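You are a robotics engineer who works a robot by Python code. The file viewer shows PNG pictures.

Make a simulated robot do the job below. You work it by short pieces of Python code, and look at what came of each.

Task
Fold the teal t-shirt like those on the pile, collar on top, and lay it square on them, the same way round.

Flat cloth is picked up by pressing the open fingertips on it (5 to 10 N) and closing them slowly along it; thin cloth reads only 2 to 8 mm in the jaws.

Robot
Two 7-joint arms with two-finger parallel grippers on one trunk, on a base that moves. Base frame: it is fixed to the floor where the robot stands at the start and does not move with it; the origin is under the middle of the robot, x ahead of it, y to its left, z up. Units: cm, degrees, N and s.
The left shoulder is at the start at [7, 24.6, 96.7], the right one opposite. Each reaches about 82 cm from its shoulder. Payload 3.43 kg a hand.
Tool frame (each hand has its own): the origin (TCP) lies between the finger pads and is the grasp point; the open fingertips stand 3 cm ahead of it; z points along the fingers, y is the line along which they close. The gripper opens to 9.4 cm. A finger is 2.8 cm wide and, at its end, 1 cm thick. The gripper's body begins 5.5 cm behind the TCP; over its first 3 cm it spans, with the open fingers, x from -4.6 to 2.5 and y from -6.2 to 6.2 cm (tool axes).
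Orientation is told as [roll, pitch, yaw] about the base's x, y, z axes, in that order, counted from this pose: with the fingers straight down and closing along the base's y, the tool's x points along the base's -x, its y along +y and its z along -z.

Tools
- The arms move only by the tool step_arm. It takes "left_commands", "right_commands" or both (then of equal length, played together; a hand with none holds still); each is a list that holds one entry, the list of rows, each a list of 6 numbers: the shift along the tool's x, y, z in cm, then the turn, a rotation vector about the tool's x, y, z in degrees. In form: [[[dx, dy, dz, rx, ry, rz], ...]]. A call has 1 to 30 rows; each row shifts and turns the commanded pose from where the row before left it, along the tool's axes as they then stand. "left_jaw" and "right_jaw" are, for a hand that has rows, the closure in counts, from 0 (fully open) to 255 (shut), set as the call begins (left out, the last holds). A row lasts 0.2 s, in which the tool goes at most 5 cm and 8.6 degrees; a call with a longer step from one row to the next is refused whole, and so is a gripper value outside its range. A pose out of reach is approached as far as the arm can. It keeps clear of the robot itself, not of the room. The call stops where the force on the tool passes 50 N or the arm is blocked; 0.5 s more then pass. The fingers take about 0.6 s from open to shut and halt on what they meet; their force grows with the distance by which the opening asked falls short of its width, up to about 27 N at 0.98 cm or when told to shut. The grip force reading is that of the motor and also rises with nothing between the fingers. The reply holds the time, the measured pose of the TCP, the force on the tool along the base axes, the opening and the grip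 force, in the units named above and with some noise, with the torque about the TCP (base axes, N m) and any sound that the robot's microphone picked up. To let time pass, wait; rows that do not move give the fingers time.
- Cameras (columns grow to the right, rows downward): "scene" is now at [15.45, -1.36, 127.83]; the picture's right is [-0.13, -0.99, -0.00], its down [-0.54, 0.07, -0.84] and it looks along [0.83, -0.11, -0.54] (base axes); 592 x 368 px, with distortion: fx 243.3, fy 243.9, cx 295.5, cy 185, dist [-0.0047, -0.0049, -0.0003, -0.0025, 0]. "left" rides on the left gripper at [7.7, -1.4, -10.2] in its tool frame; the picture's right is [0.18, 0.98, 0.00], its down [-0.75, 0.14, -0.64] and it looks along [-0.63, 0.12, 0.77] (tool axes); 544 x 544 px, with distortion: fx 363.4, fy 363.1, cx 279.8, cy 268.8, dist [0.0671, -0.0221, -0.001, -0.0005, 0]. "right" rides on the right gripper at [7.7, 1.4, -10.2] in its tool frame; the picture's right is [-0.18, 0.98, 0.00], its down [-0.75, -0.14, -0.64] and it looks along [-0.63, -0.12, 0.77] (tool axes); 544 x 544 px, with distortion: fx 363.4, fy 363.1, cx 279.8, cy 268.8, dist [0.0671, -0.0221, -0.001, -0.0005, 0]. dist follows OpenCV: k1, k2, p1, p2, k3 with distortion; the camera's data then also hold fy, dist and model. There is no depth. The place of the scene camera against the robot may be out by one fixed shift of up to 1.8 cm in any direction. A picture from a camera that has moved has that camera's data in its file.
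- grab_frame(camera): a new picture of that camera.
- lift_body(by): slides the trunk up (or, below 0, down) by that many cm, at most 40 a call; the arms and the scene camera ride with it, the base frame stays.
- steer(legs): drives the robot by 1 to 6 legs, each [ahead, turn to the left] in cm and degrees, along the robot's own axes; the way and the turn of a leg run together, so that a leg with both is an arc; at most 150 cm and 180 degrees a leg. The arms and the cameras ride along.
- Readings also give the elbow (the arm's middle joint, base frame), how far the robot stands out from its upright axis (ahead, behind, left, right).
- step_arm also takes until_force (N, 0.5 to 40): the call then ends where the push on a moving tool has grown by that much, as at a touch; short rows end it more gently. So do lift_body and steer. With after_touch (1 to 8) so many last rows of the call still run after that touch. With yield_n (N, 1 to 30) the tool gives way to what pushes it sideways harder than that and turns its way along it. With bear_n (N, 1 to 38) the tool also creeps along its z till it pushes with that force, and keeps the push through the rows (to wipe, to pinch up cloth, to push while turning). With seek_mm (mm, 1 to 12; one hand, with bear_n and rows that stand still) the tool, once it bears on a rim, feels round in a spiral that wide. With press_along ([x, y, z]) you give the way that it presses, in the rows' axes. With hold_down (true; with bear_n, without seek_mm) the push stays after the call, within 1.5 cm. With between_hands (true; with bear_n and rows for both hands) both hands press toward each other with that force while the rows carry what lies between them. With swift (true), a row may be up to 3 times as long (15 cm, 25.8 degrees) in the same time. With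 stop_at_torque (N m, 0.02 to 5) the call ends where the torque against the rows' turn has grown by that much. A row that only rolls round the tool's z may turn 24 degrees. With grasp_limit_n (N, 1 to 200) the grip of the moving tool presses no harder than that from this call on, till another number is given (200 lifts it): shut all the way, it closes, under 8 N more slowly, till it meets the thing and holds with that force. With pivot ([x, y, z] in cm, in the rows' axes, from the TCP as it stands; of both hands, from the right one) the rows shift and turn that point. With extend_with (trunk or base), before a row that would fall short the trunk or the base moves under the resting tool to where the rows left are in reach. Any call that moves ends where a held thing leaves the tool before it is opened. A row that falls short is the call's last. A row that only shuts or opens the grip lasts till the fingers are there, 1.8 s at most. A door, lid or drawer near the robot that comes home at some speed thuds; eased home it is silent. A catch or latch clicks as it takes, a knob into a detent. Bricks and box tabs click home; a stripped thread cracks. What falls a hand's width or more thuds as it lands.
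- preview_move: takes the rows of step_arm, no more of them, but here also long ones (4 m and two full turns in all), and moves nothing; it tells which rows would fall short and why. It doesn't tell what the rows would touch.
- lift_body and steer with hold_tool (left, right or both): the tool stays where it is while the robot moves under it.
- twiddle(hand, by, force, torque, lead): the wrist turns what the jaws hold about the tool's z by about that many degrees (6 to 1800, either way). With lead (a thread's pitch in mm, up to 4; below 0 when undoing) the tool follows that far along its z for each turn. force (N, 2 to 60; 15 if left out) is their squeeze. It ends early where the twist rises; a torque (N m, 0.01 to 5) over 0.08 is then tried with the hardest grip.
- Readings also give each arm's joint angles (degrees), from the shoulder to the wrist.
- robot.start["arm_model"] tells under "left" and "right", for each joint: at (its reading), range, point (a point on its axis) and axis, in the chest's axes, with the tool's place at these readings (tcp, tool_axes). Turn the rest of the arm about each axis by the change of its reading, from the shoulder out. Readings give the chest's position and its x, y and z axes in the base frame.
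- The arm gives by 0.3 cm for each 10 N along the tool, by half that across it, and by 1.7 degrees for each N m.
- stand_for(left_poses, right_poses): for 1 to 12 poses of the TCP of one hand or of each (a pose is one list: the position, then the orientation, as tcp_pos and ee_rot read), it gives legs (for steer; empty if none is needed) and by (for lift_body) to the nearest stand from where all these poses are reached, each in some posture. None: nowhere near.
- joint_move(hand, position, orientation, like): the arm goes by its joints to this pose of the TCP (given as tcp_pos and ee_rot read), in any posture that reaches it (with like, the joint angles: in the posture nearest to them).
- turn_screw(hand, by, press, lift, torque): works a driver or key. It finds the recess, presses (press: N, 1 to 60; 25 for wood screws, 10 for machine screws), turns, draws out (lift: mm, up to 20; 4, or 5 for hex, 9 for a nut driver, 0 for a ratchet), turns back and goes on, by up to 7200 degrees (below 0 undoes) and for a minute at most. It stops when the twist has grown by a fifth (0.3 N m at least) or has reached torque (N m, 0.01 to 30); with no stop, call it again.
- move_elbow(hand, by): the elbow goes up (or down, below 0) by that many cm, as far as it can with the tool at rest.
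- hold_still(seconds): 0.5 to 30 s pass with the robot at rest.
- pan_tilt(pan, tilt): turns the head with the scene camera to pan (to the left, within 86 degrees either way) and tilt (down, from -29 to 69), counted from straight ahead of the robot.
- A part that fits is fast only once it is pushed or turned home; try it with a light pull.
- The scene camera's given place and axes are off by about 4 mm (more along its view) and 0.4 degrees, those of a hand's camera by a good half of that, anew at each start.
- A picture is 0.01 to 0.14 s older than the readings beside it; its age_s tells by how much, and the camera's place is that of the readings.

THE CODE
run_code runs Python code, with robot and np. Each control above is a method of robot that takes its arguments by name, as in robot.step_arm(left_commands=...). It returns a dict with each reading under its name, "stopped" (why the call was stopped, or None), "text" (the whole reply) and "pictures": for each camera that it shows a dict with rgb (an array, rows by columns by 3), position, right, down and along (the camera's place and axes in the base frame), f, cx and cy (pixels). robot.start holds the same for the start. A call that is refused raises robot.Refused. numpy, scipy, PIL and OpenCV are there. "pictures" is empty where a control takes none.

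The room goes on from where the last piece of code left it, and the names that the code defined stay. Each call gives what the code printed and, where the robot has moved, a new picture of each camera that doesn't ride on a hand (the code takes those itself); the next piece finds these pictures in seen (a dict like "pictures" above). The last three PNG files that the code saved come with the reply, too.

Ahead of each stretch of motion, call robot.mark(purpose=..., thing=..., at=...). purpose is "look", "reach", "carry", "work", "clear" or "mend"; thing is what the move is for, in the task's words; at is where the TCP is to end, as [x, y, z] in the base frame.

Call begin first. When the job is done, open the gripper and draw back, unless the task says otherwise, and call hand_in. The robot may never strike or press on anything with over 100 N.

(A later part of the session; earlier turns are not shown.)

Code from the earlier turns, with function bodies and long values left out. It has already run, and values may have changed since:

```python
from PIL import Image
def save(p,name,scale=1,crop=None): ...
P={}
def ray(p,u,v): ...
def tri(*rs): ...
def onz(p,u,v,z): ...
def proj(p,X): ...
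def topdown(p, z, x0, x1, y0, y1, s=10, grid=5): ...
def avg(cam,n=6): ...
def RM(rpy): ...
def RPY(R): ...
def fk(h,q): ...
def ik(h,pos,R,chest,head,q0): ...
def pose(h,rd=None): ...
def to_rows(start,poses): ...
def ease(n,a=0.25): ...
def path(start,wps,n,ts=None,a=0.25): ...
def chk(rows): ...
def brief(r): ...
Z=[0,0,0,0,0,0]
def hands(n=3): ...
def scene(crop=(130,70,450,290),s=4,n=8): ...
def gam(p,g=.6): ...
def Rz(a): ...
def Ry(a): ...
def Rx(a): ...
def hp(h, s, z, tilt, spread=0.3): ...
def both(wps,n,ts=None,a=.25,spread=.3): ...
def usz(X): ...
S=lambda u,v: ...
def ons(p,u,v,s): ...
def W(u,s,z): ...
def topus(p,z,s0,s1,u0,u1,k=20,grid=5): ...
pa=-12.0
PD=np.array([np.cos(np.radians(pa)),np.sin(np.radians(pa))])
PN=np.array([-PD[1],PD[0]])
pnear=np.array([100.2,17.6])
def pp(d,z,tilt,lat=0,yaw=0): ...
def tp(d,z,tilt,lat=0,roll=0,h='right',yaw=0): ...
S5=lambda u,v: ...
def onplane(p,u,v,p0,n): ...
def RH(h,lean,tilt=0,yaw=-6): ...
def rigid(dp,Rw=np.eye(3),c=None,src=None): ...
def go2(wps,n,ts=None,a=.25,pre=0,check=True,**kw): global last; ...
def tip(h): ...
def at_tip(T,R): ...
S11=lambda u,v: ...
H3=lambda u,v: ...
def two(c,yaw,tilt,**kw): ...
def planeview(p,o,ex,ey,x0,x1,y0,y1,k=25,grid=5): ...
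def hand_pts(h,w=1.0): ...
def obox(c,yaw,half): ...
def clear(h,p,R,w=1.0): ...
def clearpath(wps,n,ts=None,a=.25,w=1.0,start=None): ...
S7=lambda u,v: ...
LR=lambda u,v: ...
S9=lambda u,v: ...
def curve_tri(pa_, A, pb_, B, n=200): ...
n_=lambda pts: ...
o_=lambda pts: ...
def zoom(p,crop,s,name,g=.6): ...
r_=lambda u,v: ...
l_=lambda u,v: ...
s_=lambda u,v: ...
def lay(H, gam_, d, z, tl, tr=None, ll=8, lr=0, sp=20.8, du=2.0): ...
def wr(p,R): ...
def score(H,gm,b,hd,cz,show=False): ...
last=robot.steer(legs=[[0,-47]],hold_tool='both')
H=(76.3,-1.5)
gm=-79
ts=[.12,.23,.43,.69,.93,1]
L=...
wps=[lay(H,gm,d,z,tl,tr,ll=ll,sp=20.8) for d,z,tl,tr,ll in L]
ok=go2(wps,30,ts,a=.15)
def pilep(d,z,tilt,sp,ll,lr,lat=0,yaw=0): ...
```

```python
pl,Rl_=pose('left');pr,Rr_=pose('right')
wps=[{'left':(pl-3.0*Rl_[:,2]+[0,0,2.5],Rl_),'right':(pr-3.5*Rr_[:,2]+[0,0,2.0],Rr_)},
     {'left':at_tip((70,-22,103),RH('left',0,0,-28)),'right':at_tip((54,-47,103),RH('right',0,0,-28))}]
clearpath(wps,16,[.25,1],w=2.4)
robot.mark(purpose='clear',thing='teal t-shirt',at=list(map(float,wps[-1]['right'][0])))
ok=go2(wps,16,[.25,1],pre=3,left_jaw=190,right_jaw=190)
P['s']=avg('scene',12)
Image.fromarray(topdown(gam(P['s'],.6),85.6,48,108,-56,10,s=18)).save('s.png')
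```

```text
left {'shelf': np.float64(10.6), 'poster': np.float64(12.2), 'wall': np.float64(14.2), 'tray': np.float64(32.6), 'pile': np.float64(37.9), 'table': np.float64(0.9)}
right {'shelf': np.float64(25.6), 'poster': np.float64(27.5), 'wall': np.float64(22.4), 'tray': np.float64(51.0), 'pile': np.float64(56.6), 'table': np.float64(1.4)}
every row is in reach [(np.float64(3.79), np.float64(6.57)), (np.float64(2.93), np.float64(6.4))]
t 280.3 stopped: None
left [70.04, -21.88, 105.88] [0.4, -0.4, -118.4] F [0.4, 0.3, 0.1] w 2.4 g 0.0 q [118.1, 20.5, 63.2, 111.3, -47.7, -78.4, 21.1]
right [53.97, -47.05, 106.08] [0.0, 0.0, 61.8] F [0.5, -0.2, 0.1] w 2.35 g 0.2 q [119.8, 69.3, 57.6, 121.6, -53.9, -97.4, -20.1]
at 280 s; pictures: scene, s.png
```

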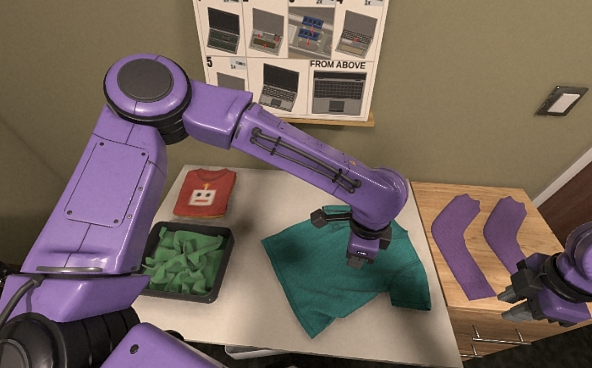

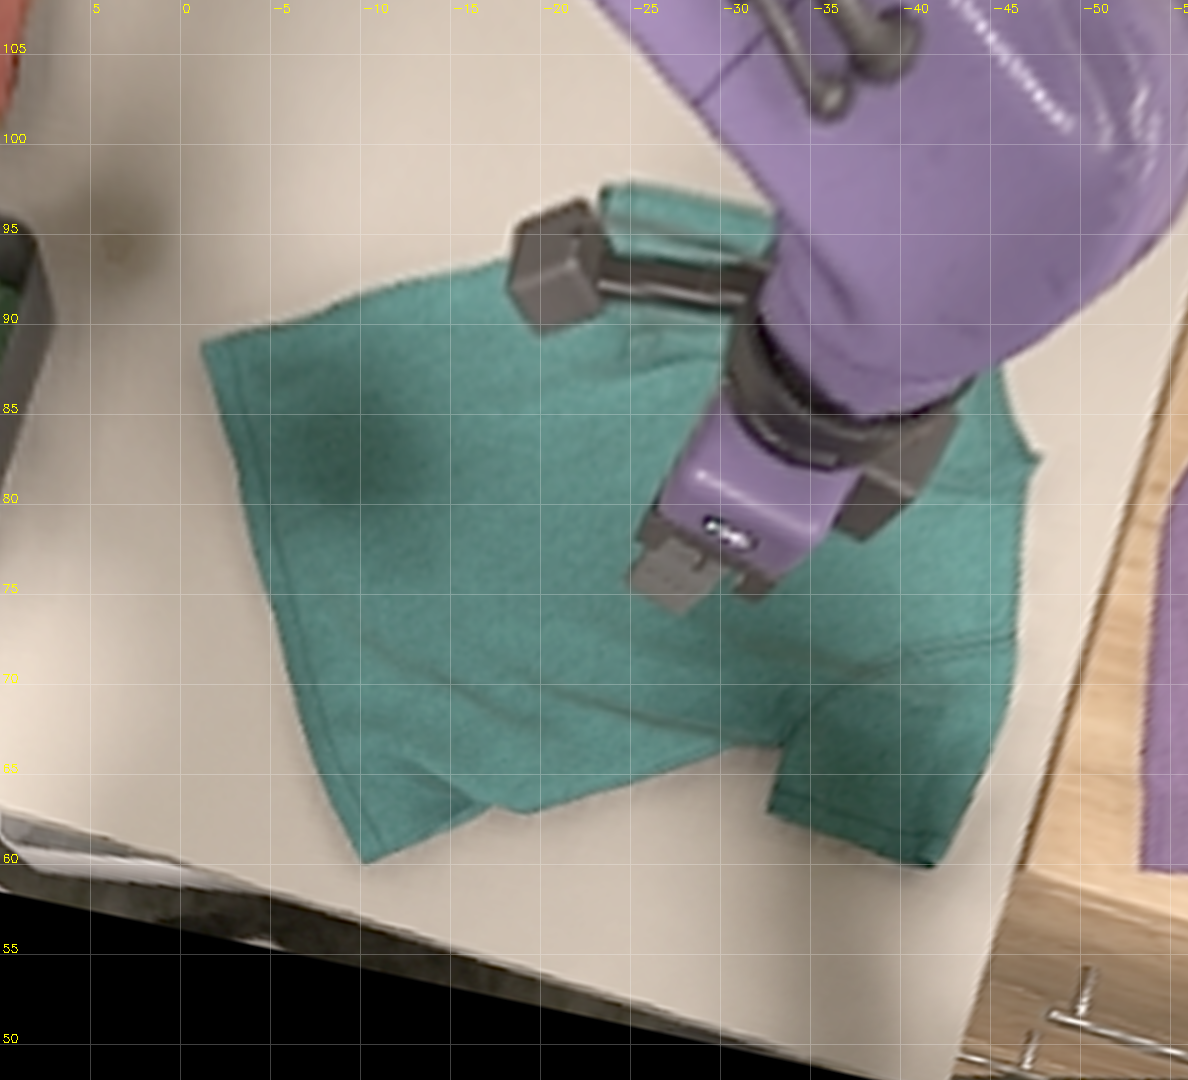

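```python
print(last['robot x, y, heading'])
robot.mark(purpose='reach',thing='teal t-shirt (stand for folding it and reaching the pile)',at=[76.0,-42.0,89.0])
last=robot.steer(legs=[[-18,0],[0,37],[19.0,-2]]);brief(last);print(last['text'][-300:])
last=robot.pan_tilt(pan=-25,tilt=55)
scene(None,2,8)
```

```text
[36.0, 0.77, -37.1]
t 285.4 stopped: None
left [81.22, 12.16, 105.93] [0.2, -0.3, -83.3] F [0.4, 0.5, -0.1] w 2.4 g 0.0 q [118.2, 20.4, 63.1, 111.1, -47.4, -78.5, 20.8]
right [82.51, -17.67, 106.11] [0.0, -0.1, 97.3] F [0.4, 0.1, -0.4] w 2.35 g 0.0 q [119.8, 69.4, 57.6, 121.6, -53.8, -97.4, -20.5]
58.0, -39.9, 129.9]
trunk travel left (down, up): [-83.0, 1.0]
robot x, y, heading: [40.99, 11.37, -1.7]
stands out: [48.0, 27.0, 39.0, 58.0]
chest position: [40.65, 11.41, 125.03]
chest axes: [[0.9996, -0.0291, 0.0011], [0.0291, 0.9996, 0.0001], [-0.0011, -0.0001, 1.0]]
head pan, tilt: [25.0, 48.0]
at 287 s; pictures: scene, s.png
```

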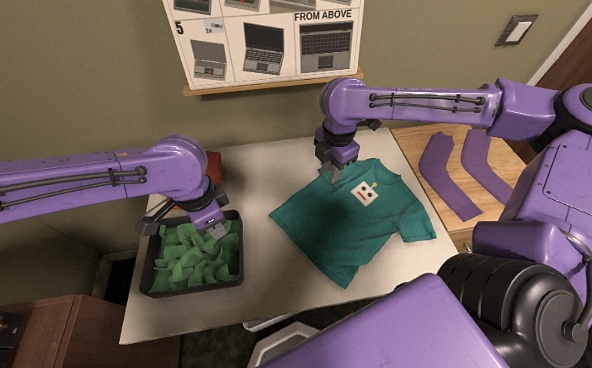

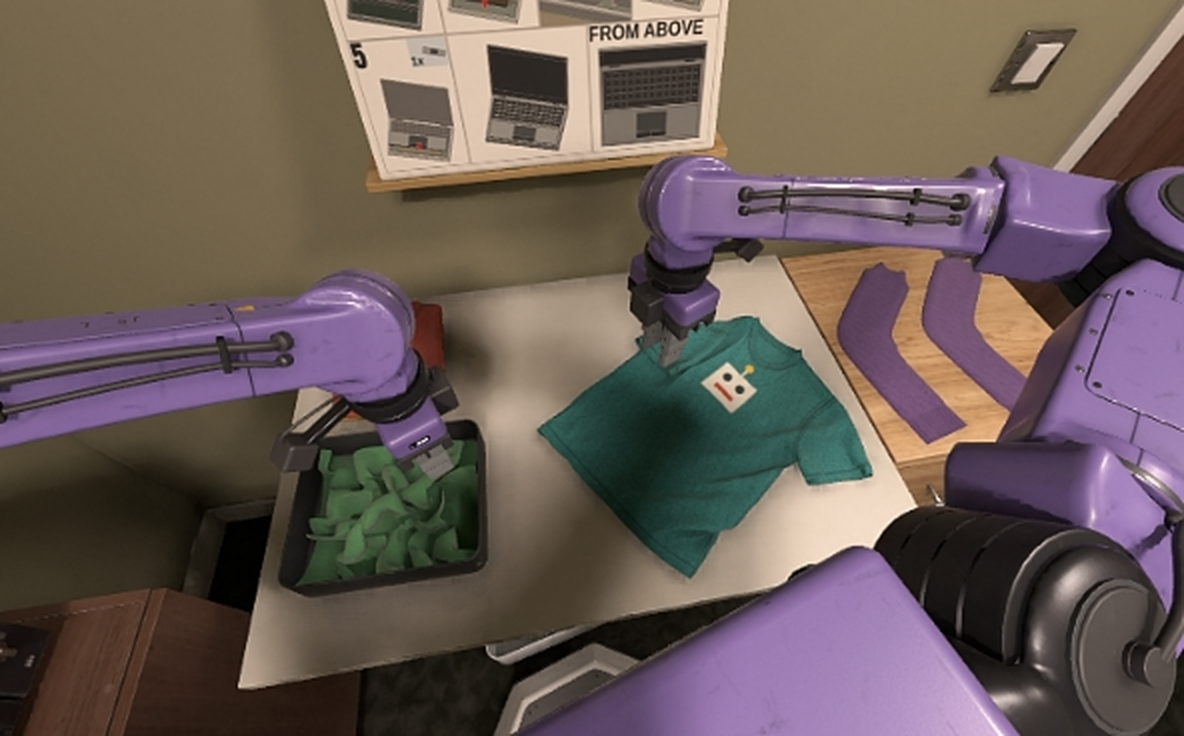

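```python
P['s']=avg('scene',20)
Image.fromarray(topdown(gam(P['s'],.55),85.6,52,104,-54,4,s=20)).save('s.png')
hands(3)
```

```text
at 287 s; pictures: s.png, h.png
```

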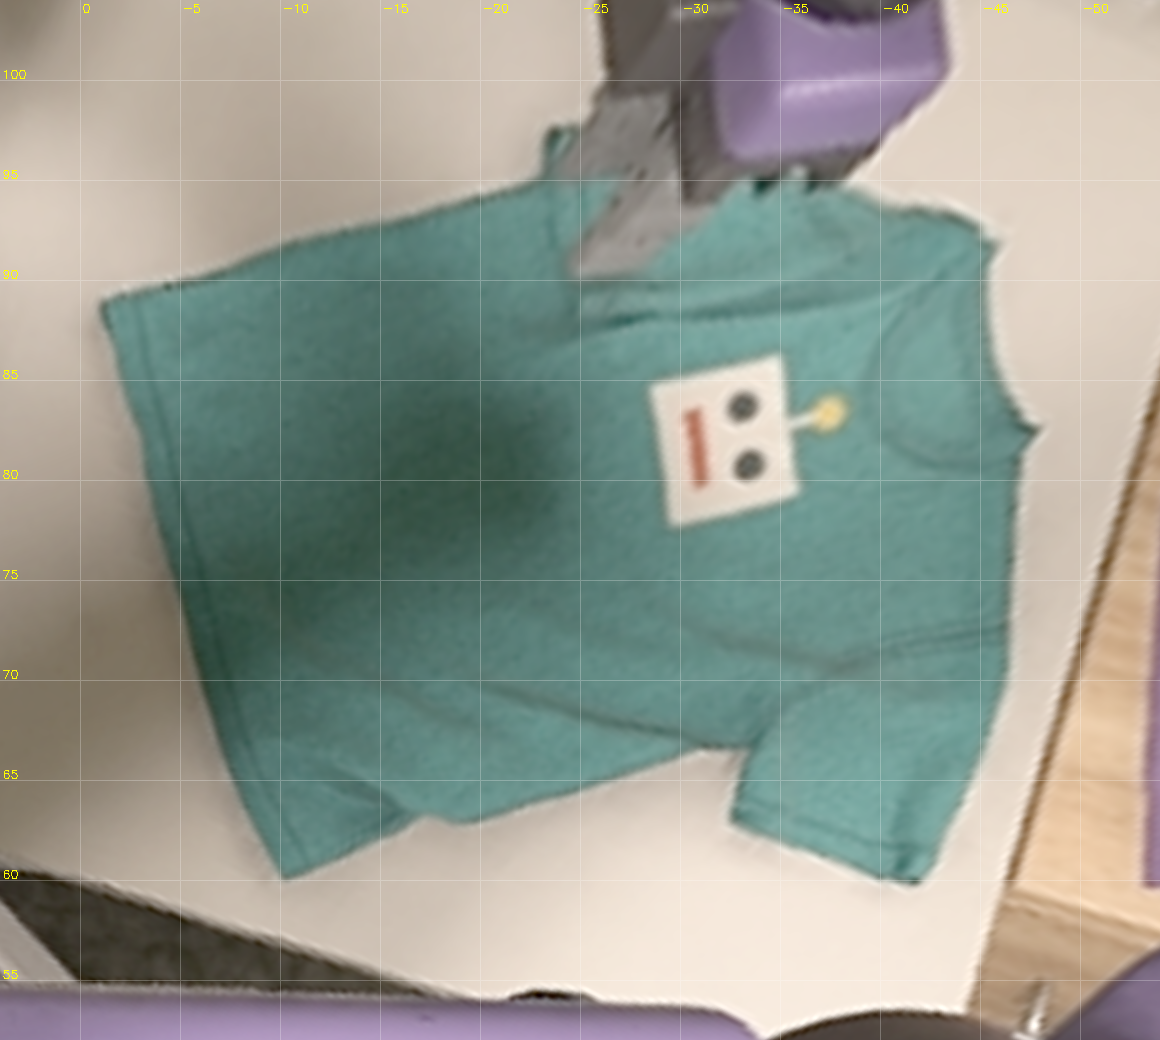

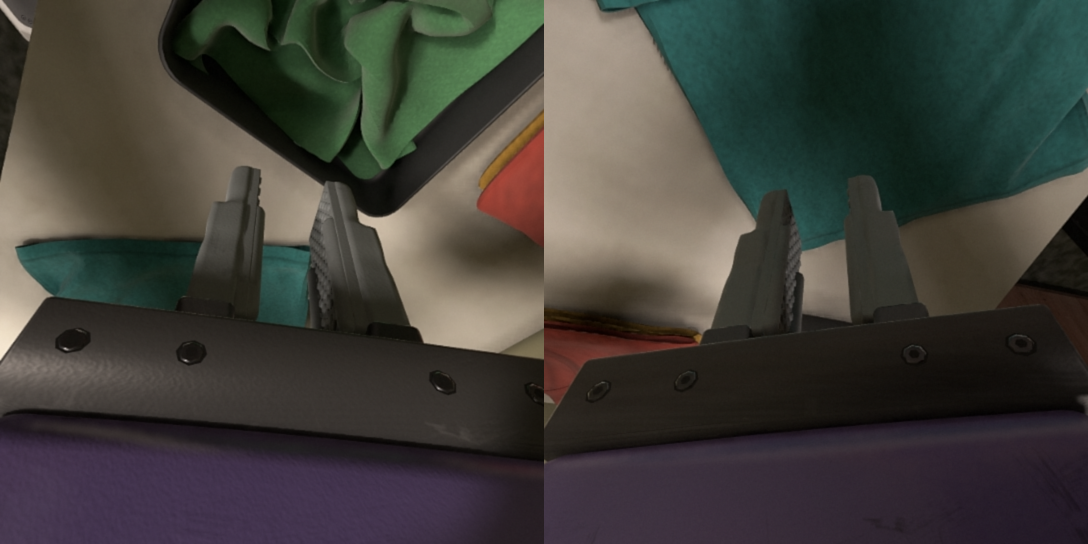

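```python
gm=-74.0;cc=Rz(gm)@np.array([1.,0,0]);nn=Rz(gm)@np.array([0,1.,0]);an=gm+90
pH=np.array([66.5,-10.4,0]);pS=np.array([77.1,-44.0,0])
wps=[{'left':at_tip(pH+[0,0,94],RH('left',0,0,an)),'right':at_tip(pS+[0,0,94],RH('right',0,0,an))}]
clearpath(wps,14,w=7)
robot.mark(purpose='reach',thing='teal t-shirt (fold line at hem and shoulder)',at=list(map(float,pS+[0,0,89.6])))
ok=go2(wps,14,left_jaw=62,right_jaw=62)
hands(5)
a=topdown(gam(P['l'],.55),85.6,54,86,-26,2,s=20);b=topdown(gam(P['r'],.55),85.6,62,94,-54,-26,s=20)
Image.fromarray(np.hstack([a,b])).save('t.png')
```

```text
left {'shelf': np.float64(25.8), 'poster': np.float64(26.5), 'wall': np.float64(34.5), 'tray': np.float64(9.1), 'pile': np.float64(18.7), 'table': np.float64(8.8)}
right {'shelf': np.float64(14.5), 'poster': np.float64(15.2), 'wall': np.float64(22.0), 'tray': np.float64(25.5), 'pile': np.float64(30.8), 'table': np.float64(8.8)}
every row is in reach [(np.float64(2.69), np.float64(0.88)), (np.float64(2.68), np.float64(0.82))]
t 291.1 stopped: None
left [66.51, -10.44, 97.05] [0.0, 0.2, -73.9] F [0.2, 0.0, 0.2] w 7.11 g 0.1 q [87.1, -22.0, 77.2, 83.8, -63.4, -93.4, 62.0]
right [77.09, -44.01, 97.0] [0.2, -0.1, 106.0] F [0.6, -0.2, -0.9] w 7.11 g 0.0 q [118.7, 101.3, 51.1, 102.4, -68.1, -97.2, -74.5]
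at 291 s; pictures: scene, h.png, t.png
```

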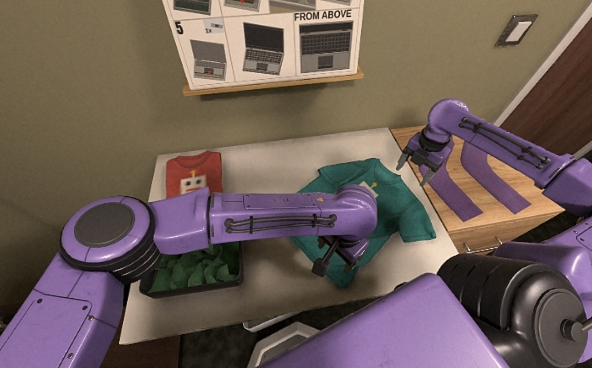

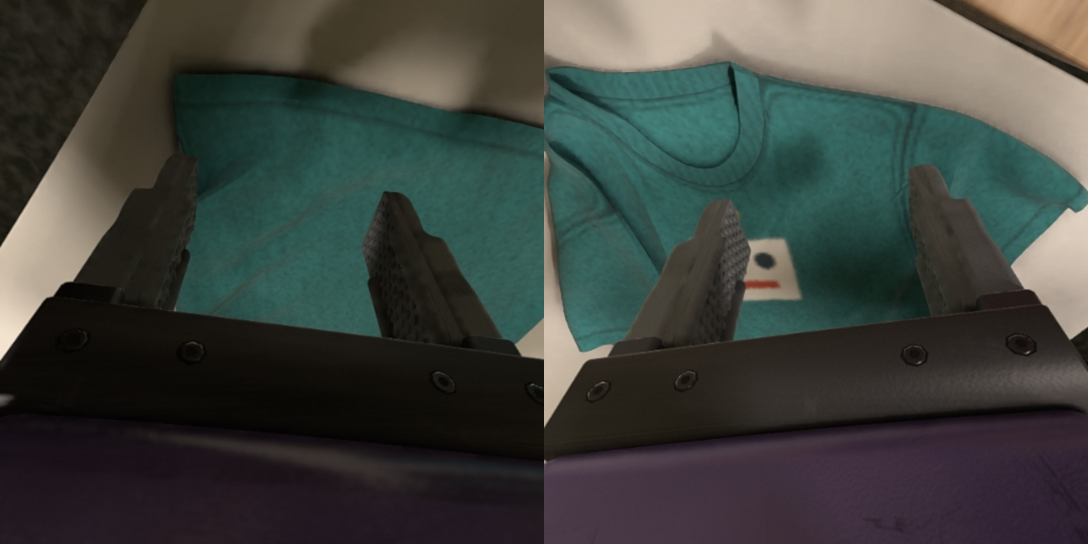

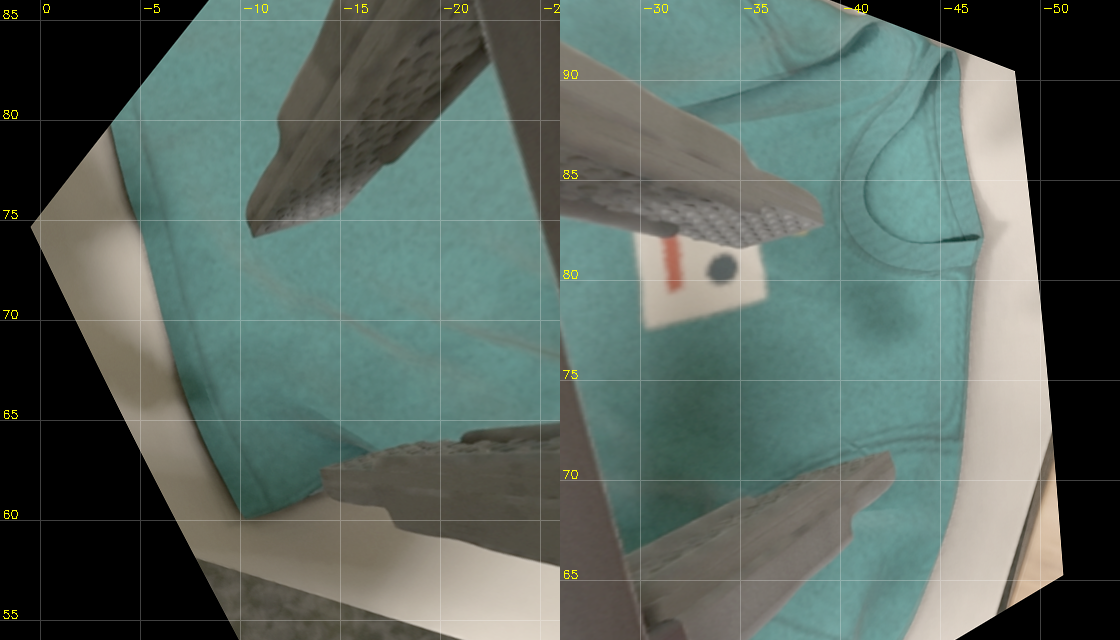

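```python
pH=np.array([66.9,-9.9,0]);pS=np.array([77.3,-43.9,0]);an=17.0
wps=[{'left':at_tip(pH+[0,0,86.6],RH('left',0,0,an)),'right':at_tip(pS+[0,0,86.6],RH('right',0,0,an))}]
ok=go2(wps,6)
if ok:
    last=robot.step_arm(left_commands=[[Z]*10],right_commands=[[Z]*10],bear_n=7);brief(last)
    hands(2)
```

```text
every row is in reach [(np.float64(1.6), np.float64(0.2)), (np.float64(1.59), np.float64(0.22))]
t 292.7 stopped: None
left [66.94, -9.93, 89.58] [0.0, -0.2, -72.9] F [0.2, 0.3, 0.2] w 7.11 g 0.2 q [78.5, -22.4, 69.8, 79.3, -72.9, -86.3, 58.6]
right [77.33, -43.93, 89.58] [-0.1, 0.2, 106.9] F [0.2, -0.5, -0.2] w 7.11 g 0.0 q [114.9, 94.3, 40.0, 96.9, -73.7, -76.9, -82.3]
t 294.9 stopped: None
left [66.92, -9.9, 88.28] [0.2, -0.3, -72.9] F [1.0, 0.3, 6.3] w 7.12 g 0.0 q [77.3, -23.0, 68.1, 77.7, -74.2, -84.4, 57.6]
right [77.34, -43.88, 88.24] [-0.1, 0.3, 106.9] F [-0.2, -1.7, 7.3] w 7.11 g 0.0 q [113.6, 92.0, 37.8, 95.3, -74.0, -72.4, -83.7]
at 295 s; pictures: scene, h.png
```

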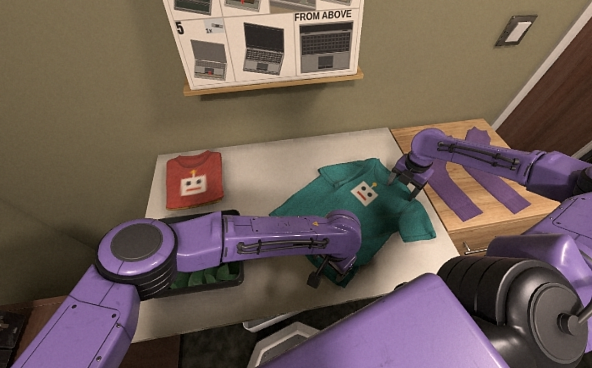

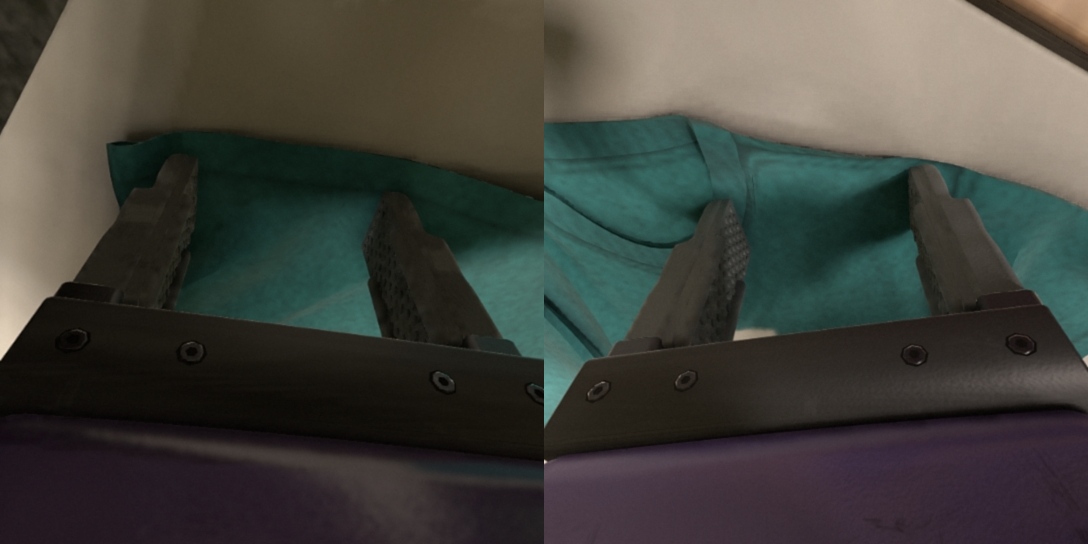

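```python
last=robot.step_arm(left_commands=[[Z]*10],right_commands=[[Z]*10],bear_n=7,left_jaw=255,right_jaw=255,grasp_limit_n=7.5);brief(last)
hands(2)
half=np.linalg.norm((tip('left')-tip('right'))[:2])/2;print(half)
def rib(M,g,z,tilt,spread=.3,lr=0,ll=0):
    c=Rz(g)@np.array([1.,0,0]);M3=np.r_[M[0],M[1],z]
    return {'left':at_tip(M3-(half+spread)*c,RH('left',ll,tilt,g+90)),'right':at_tip(M3+(half+spread)*c,RH('right',lr,tilt,g+90))}
g2=-49;c2=(Rz(g2)@[1,0,0])[:2];n2=(Rz(g2)@[0,1,0])[:2]
CS=np.array([80.3,-13.6]);Mf=CS+8*n2-.5*c2
W1=[rib((72.1,-26.9),-73,95,0),rib((71,-26),-68,112,0),rib((70.5,-25),-62,121,0)]
W2=[rib(Mf-17*n2,-52,117.2,8),rib(Mf-9*n2,g2,109.5,18),rib(Mf,g2,101.2,30)]
W3=[rib(Mf-4*n2,g2,99.3,34),rib(Mf-8.5*n2,g2,95,40),rib(Mf-12.8*n2,g2,89.8,46),rib(Mf-16*n2,g2,87.1,50)]
clearpath(W1+W2+W3,60)
for w in W1+W2+W3: print([np.round(w[h][0]+3*w[h][1][:,2],1) for h in w],round(clear('right',*w['right'])['shelf'],1))
m={h:to_rows(pose(h),[w[h] for w in W1+W2+W3]) for h in ['left','right']}
print(robot.preview_move(left_commands=[m['left']],right_commands=[m['right']])['text'])
```

```text
t 302.0 stopped: None
left [66.9, -9.87, 88.29] [-0.1, -0.3, -72.9] F [-0.2, 0.2, 6.4] w 0.72 g 9.9 q [78.0, -23.1, 67.8, 77.8, -73.5, -83.7, 57.2]
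right [77.37, -43.85, 88.25] [-0.4, 0.1, 107.1] F [1.6, 0.2, 6.6] w 0.6 g 8.8 q [113.8, 92.2, 37.8, 95.4, -73.8, -72.3, -84.1]
17.773000732498183
left {'shelf': np.float64(32.8), 'poster': np.float64(33.8), 'wall': np.float64(41.7), 'tray': np.float64(10.8), 'pile': np.float64(25.7), 'table': np.float64(0.1)}
right {'shelf': np.float64(1.6), 'poster': np.float64(2.6), 'wall': np.float64(10.6), 'tray': np.float64(28.6), 'pile': np.float64(31.1), 'table': np.float64(0.1)}
[array([66.8, -9.6, 95. ]), array([ 77.4, -44.2,  95. ])] 17.1
[array([ 64.2,  -9.2, 112. ]), array([ 77.8, -42.8, 112. ])] 17.2
[array([ 62.,  -9., 121.]), array([ 79., -41., 121.])] 19.6
[array([ 62.1,  -4.9, 117.2]), array([ 84.3, -33.4, 117.2])] 14.2
[array([ 67.4,  -0.2, 109.5]), array([ 91.1, -27.5, 109.5])] 7.1
[array([ 74.2,   5.7, 101.2]), array([ 97.9, -21.6, 101.2])] 1.6
[array([71.1,  3. , 99.3]), array([ 94.8, -24.2,  99.3])] 4.7
[array([67.7,  0.1, 95. ]), array([ 91.5, -27.2,  95. ])] 11.3
[array([64.5, -2.7, 89.8]), array([ 88.2, -30. ,  89.8])] 18.1
[array([62.1, -4.8, 87.1]), array([ 85.8, -32.1,  87.1])] 22.4
left hand would fall short: row 4, 5, 6, 8, 9, 10 (row 4: the arm would meet the robot's body; short by 3.1 cm and 7.0 degrees; no clear posture reaches the last pose from here; with extend_with the robot looks for a place from which the rows are in reach)
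at 302 s; pictures: scene, h.png
```

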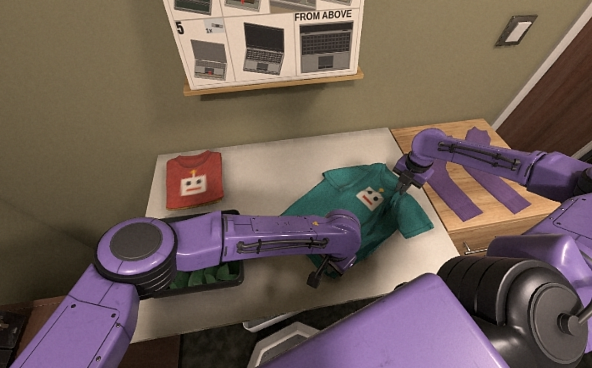

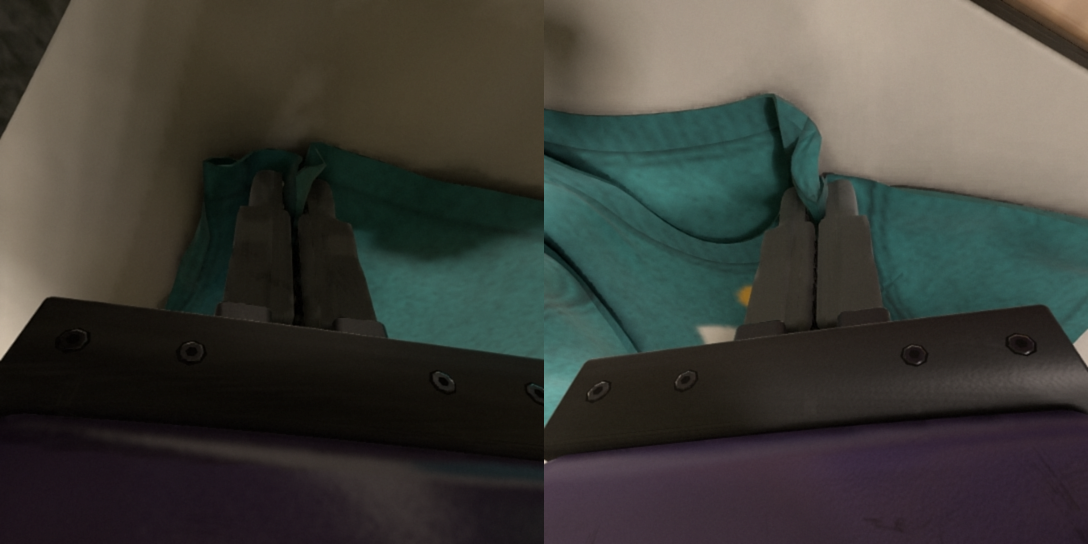

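```python
def plan(g2,Lf,tf=34):
    c2=(Rz(g2)@[1,0,0])[:2];n2=(Rz(g2)@[0,1,0])[:2]
    Mf=np.array(Lf)+(half+.3)*c2+16*n2
    W1=[rib((72.1,-26.9),-73,95,0),rib((71.8,-26),(g2-73)/2,110,0),rib(Mf-24.5*n2,g2,120.5,-4)]
    W2=[rib(Mf-16*n2,g2,117.2,6),rib(Mf-8.5*n2,g2,109.5,20),rib(Mf,g2,101.2,tf)]
    W3=[rib(Mf-4*n2,g2,99.3,tf+2),rib(Mf-8.5*n2,g2,95,41),rib(Mf-12.8*n2,g2,89.8,46),rib(Mf-16*n2,g2,87.1,50)]
    return Mf,c2,n2,W1,W2,W3
for g2,Lf in [(-76,(76,-4)),(-80,(77,-3)),(-85,(78,-2))]:
    Mf,c2,n2,W1,W2,W3=plan(g2,Lf);W=W1+W2+W3
    print(g2,[np.round(W[i][h][0]+3*W[i][h][1][:,2],1) for i in (2,5,9) for h in W[0]])
    clearpath(W,60)
    m={h:to_rows(pose(h),path(pose(h),[w[h] for w in W],30,a=0)) for h in ['left','right']}
    print(robot.preview_move(left_commands=[m['left']],right_commands=[m['right']])['text'])
```

```text
-76 [array([ 67.8,  -6.1, 120.5]), array([ 76.5, -41.1, 120.5]), array([ 91.5,  -0.1, 101.2]), array([100.3, -35.2, 101.2]), array([76. , -4. , 87.1]), array([ 84.7, -39.1,  87.1])]
left {'shelf': np.float64(17.5), 'poster': np.float64(18.7), 'wall': np.float64(26.2), 'tray': np.float64(9.7), 'pile': np.float64(16.0), 'table': np.float64(0.1)}
right {'shelf': np.float64(0.5), 'poster': np.float64(2.5), 'wall': np.float64(7.6), 'tray': np.float64(41.7), 'pile': np.float64(43.0), 'table': np.float64(0.1)}
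left hand would fall short: row 30 (row 30: the arm would meet the robot's body; short by 1.6 cm and 1.0 degrees; the last pose is in reach with the trunk moved by -5.0 cm; with extend_with the robot looks for a place from which the rows are in reach)
right hand would fall short: row 12 (row 12: joint 3, 6 at its end (1 is at the shoulder); short by 0.7 cm and 1.0 degrees; another posture of the arm reaches the last pose; with extend_with the robot looks for a place from which the rows are in reach)
-80 [array([ 68.6,  -4.5, 120.5]), array([ 74.9, -40.1, 120.5]), array([ 92.8,  -0.2, 101.2]), array([ 99. , -35.8, 101.2]), array([77. , -3. , 87.1]), array([ 83.3, -38.6,  87.1])]
left {'shelf': np.float64(16.5), 'poster': np.float64(17.7), 'wall': np.float64(25.1), 'tray': np.float64(9.0), 'pile': np.float64(15.5), 'table': np.float64(0.1)}
right {'shelf': np.float64(1.7), 'poster': np.float64(3.7), 'wall': np.float64(8.7), 'tray': np.float64(42.0), 'pile': np.float64(43.9), 'table': np.float64(0.1)}
every row is in reach
-85 [array([ 69.5,  -2.7, 120.5]), array([ 72.7, -38.7, 120.5]), array([ 93.9,  -0.6, 101.2]), array([ 97.1, -36.6, 101.2]), array([78. , -2. , 87.1]), array([ 81.2, -38. ,  87.1])]
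left {'shelf': np.float64(15.4), 'poster': np.float64(16.7), 'wall': np.float64(23.9), 'tray': np.float64(7.1), 'pile': np.float64(15.0), 'table': np.float64(0.1)}
right {'shelf': np.float64(3.3), 'poster': np.float64(5.3), 'wall': np.float64(10.4), 'tray': np.float64(42.2), 'pile': np.float64(45.0), 'table': np.float64(0.1)}
every row is in reach
at 302 s; pictures: scene
```

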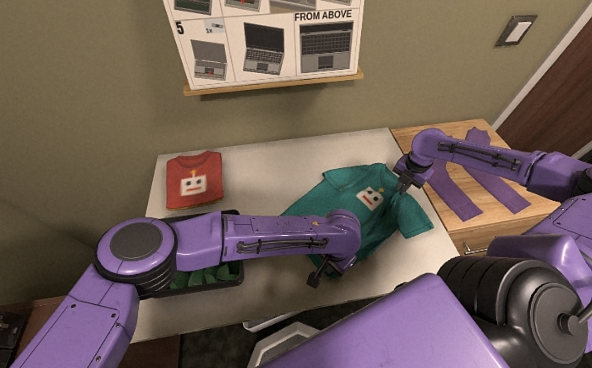

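```python
g2=-84;Mf,c2,n2,W1,W2,W3=plan(g2,(77.5,-2.3))
robot.mark(purpose='work',thing='teal t-shirt (fold both sides under)',at=list(map(float,W3[-1]['right'][0])))
ok=go2(W1,22,pre=1,left_jaw=255,right_jaw=255,grasp_limit_n=22)
hands(3);scene((200,100,520,340),3.5,8)
```

```text
every row is in reach [(np.float64(2.24), np.float64(1.28)), (np.float64(2.25), np.float64(1.29))]
t 307.2 stopped: None
left [69.25, -3.29, 123.18] [-3.8, 0.1, -84.0] F [-0.2, -0.4, -0.4] w 0.67 g 22.7 q [112.1, -4.9, 101.2, 91.5, -23.3, -119.4, 58.9]
right [73.09, -39.11, 123.16] [3.9, 0.0, 96.1] F [0.3, -0.6, -1.0] w 0.51 g 27.1 q [74.5, 99.5, 132.4, 109.4, -2.1, -165.0, -8.9]
at 308 s; pictures: scene, h.png, s.png
```

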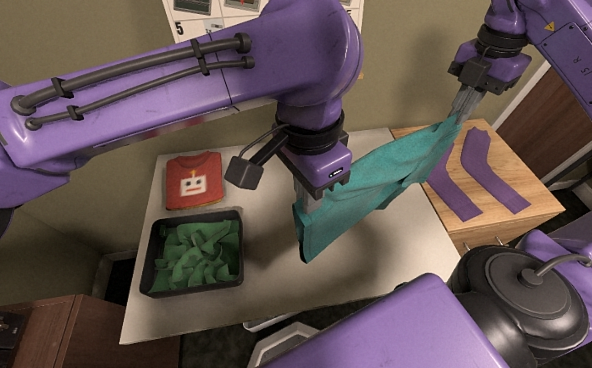

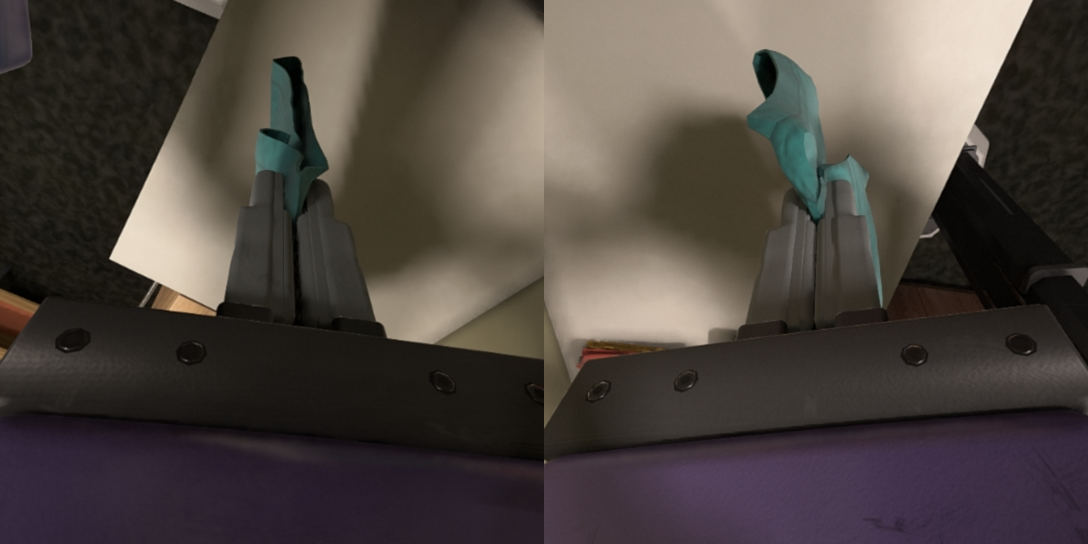

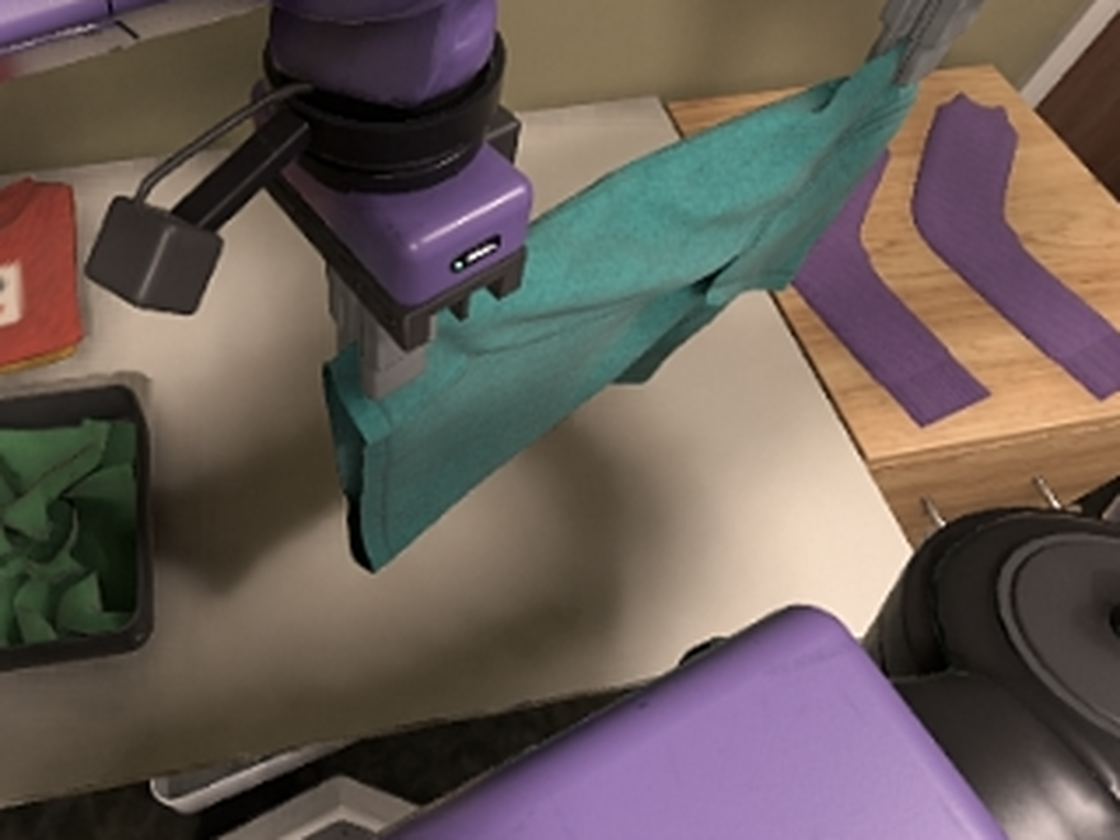

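```python
P['r']=avg('right',8);zoom(P['r'],(160,20,380,240),4,'h.png',.7)
P['s']=avg('scene',16);zoom(P['s'],(330,100,480,250),7,'s.png',.6)
print('hem B',tri(ray(P['l'],287,60),ray(P['s'],304,262)))
print('hem A',tri(ray(P['l'],272,132),ray(P['s'],305,226)))
for z in (86,88,90,92,95,100): print(z,onz(P['r'],219,52,z),proj(P['s'],onz(P['r'],219,52,z)), onz(P['s'],378,209,z),proj(P['r'],onz(P['s'],378,209,z)))
```

```text
hem B (array([67.73, -2.09, 97.61]), [np.float64(0.10168538548172998), np.float64(0.10168538548172419)])
hem A (array([ 67.88,  -1.7 , 116.36]), [np.float64(0.07314593606282609), np.float64(0.07314593606281022)])
86 [ 77.17 -39.58  86.  ] [[391.43 194.86]] [ 74.94 -32.4   86.  ] [[247.98 118.34]]
88 [ 77.   -39.88  88.  ] [[394.55 191.5 ]] [ 74.28 -31.2   88.  ] [[254.68 133.32]]
90 [ 76.83 -40.19  90.  ] [[397.8 188. ]] [ 73.63 -30.    90.  ] [[261.58 148.74]]
92 [ 76.66 -40.49  92.  ] [[401.19 184.34]] [ 72.98 -28.8   92.  ] [[268.7  164.63]]
95 [ 76.41 -40.94  95.  ] [[406.56 178.54]] [ 72. -27.  95.] [[279.82 189.4 ]]
100 [ 75.99 -41.7  100.  ] [[416.38 167.93]] [ 70.36 -24.01 100.  ] [[299.69 233.52]]
at 308 s; pictures: h.png, s.png
```

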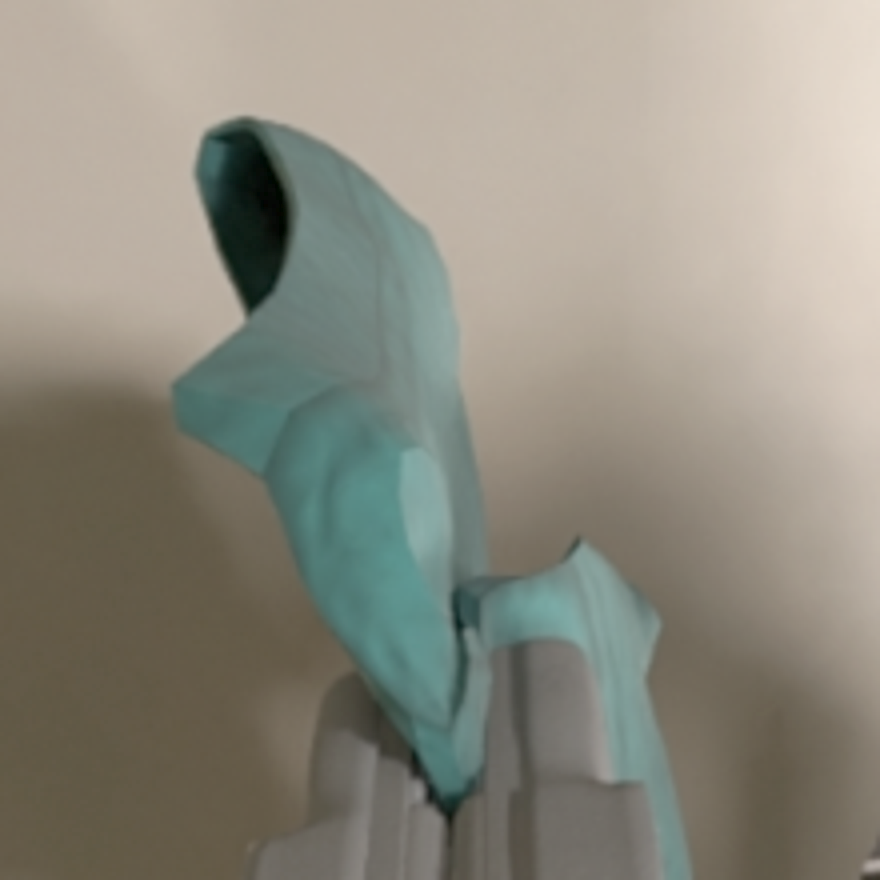

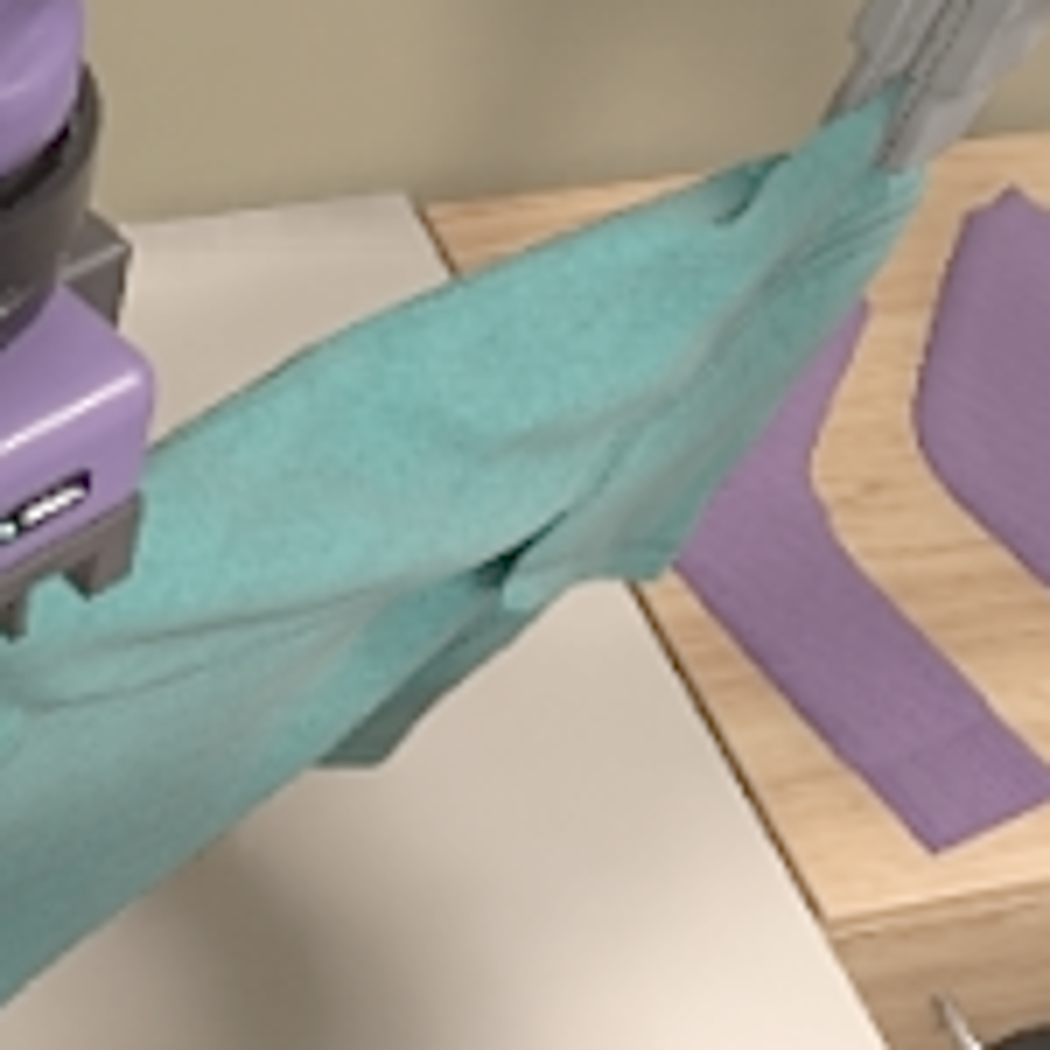

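```python
W2=[rib(Mf-23.3*n2,g2,117.8,0),rib(Mf-16*n2,g2,115.6,8),rib(Mf-8.3*n2,g2,108.8,20),rib(Mf,g2,101.2,34)]
clearpath(W2,22)
ok=go2(W2,22,a=.2)
hands(3);scene((200,100,520,340),3.5,8)
```

```text
left {'shelf': np.float64(15.9), 'poster': np.float64(17.2), 'wall': np.float64(24.4), 'tray': np.float64(10.6), 'pile': np.float64(15.4), 'table': np.float64(15.2)}
right {'shelf': np.float64(3.8), 'poster': np.float64(5.8), 'wall': np.float64(10.2), 'tray': np.float64(42.5), 'pile': np.float64(44.9), 'table': np.float64(15.2)}
every row is in reach [(np.float64(1.94), np.float64(2.22)), (np.float64(1.95), np.float64(2.21))]
t 312.5 stopped: None
left [91.74, -0.81, 103.67] [33.6, 0.0, -84.2] F [-0.2, -0.3, -0.7] w 0.65 g 21.1 q [87.5, -1.6, 83.7, 84.6, -92.4, -104.9, 39.9]
right [95.44, -36.86, 103.53] [-33.7, -0.1, 95.9] F [-0.8, -0.2, 0.8] w 0.5 g 27.0 q [79.4, 84.4, 92.5, 98.2, -81.6, -56.9, -66.6]
at 314 s; pictures: scene, h.png, s.png
```

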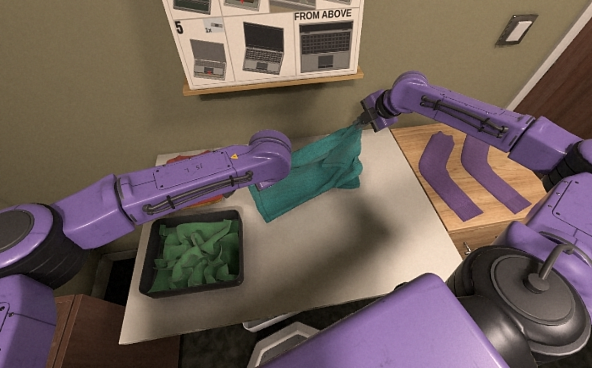

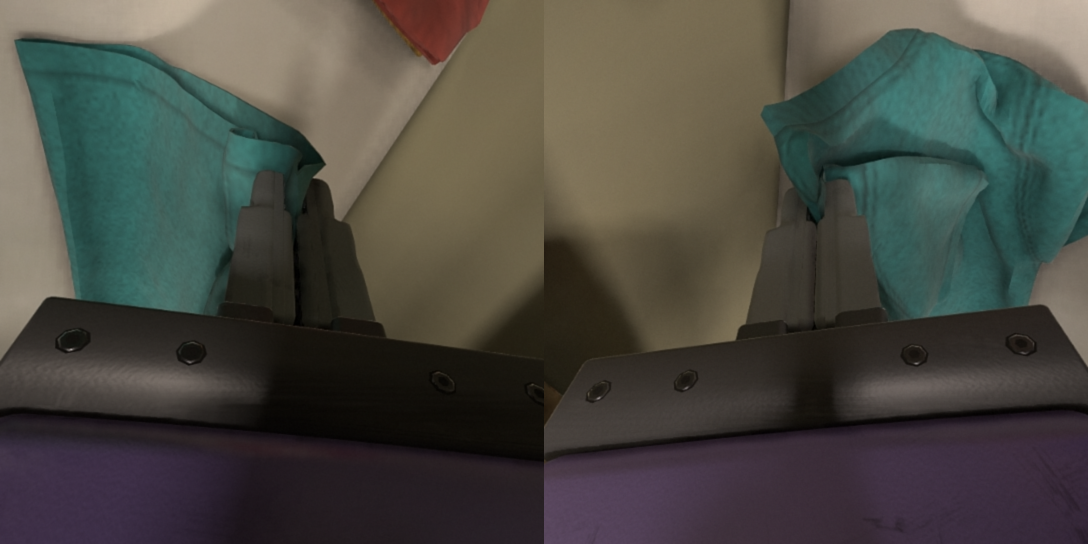

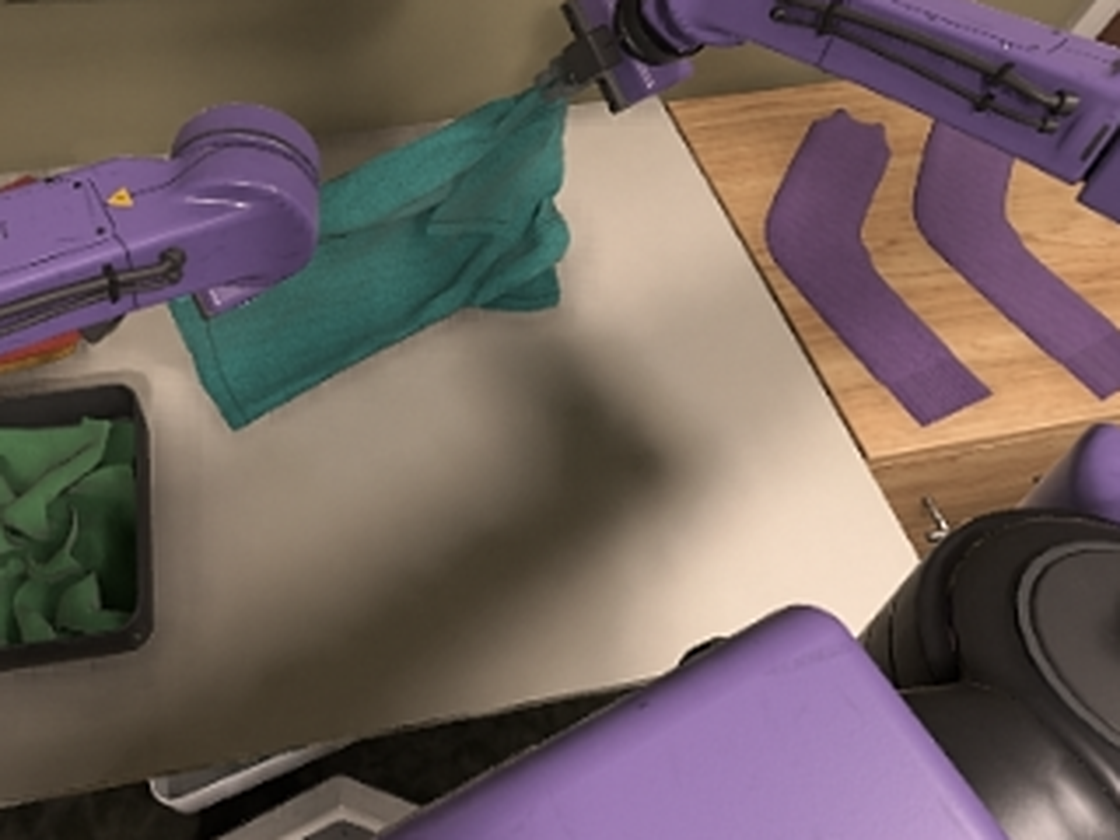

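```python
P['s']=avg('scene',20);zoom(P['s'],(290,110,390,220),10,'s.png',.55)
P['r']=avg('right',8);zoom(P['r'],(180,0,544,330),3,'h.png',.6)
a=topdown(gam(P['s'],.55),85.5,72,108,-48,6,s=18)
Image.fromarray(a).save('t.png')
print(onz(P['l'],15,39,85.6),onz(P['l'],77,295,85.6),onz(P['r'],487,305,85.6),onz(P['r'],495,262,85.6))
```

```text
[86.52  0.39 85.6 ] [ 88.34 -18.06  85.6 ] [ 87.98 -19.74  85.6 ] [ 88.65 -24.43  85.6 ]
at 314 s; pictures: s.png, h.png, t.png
```

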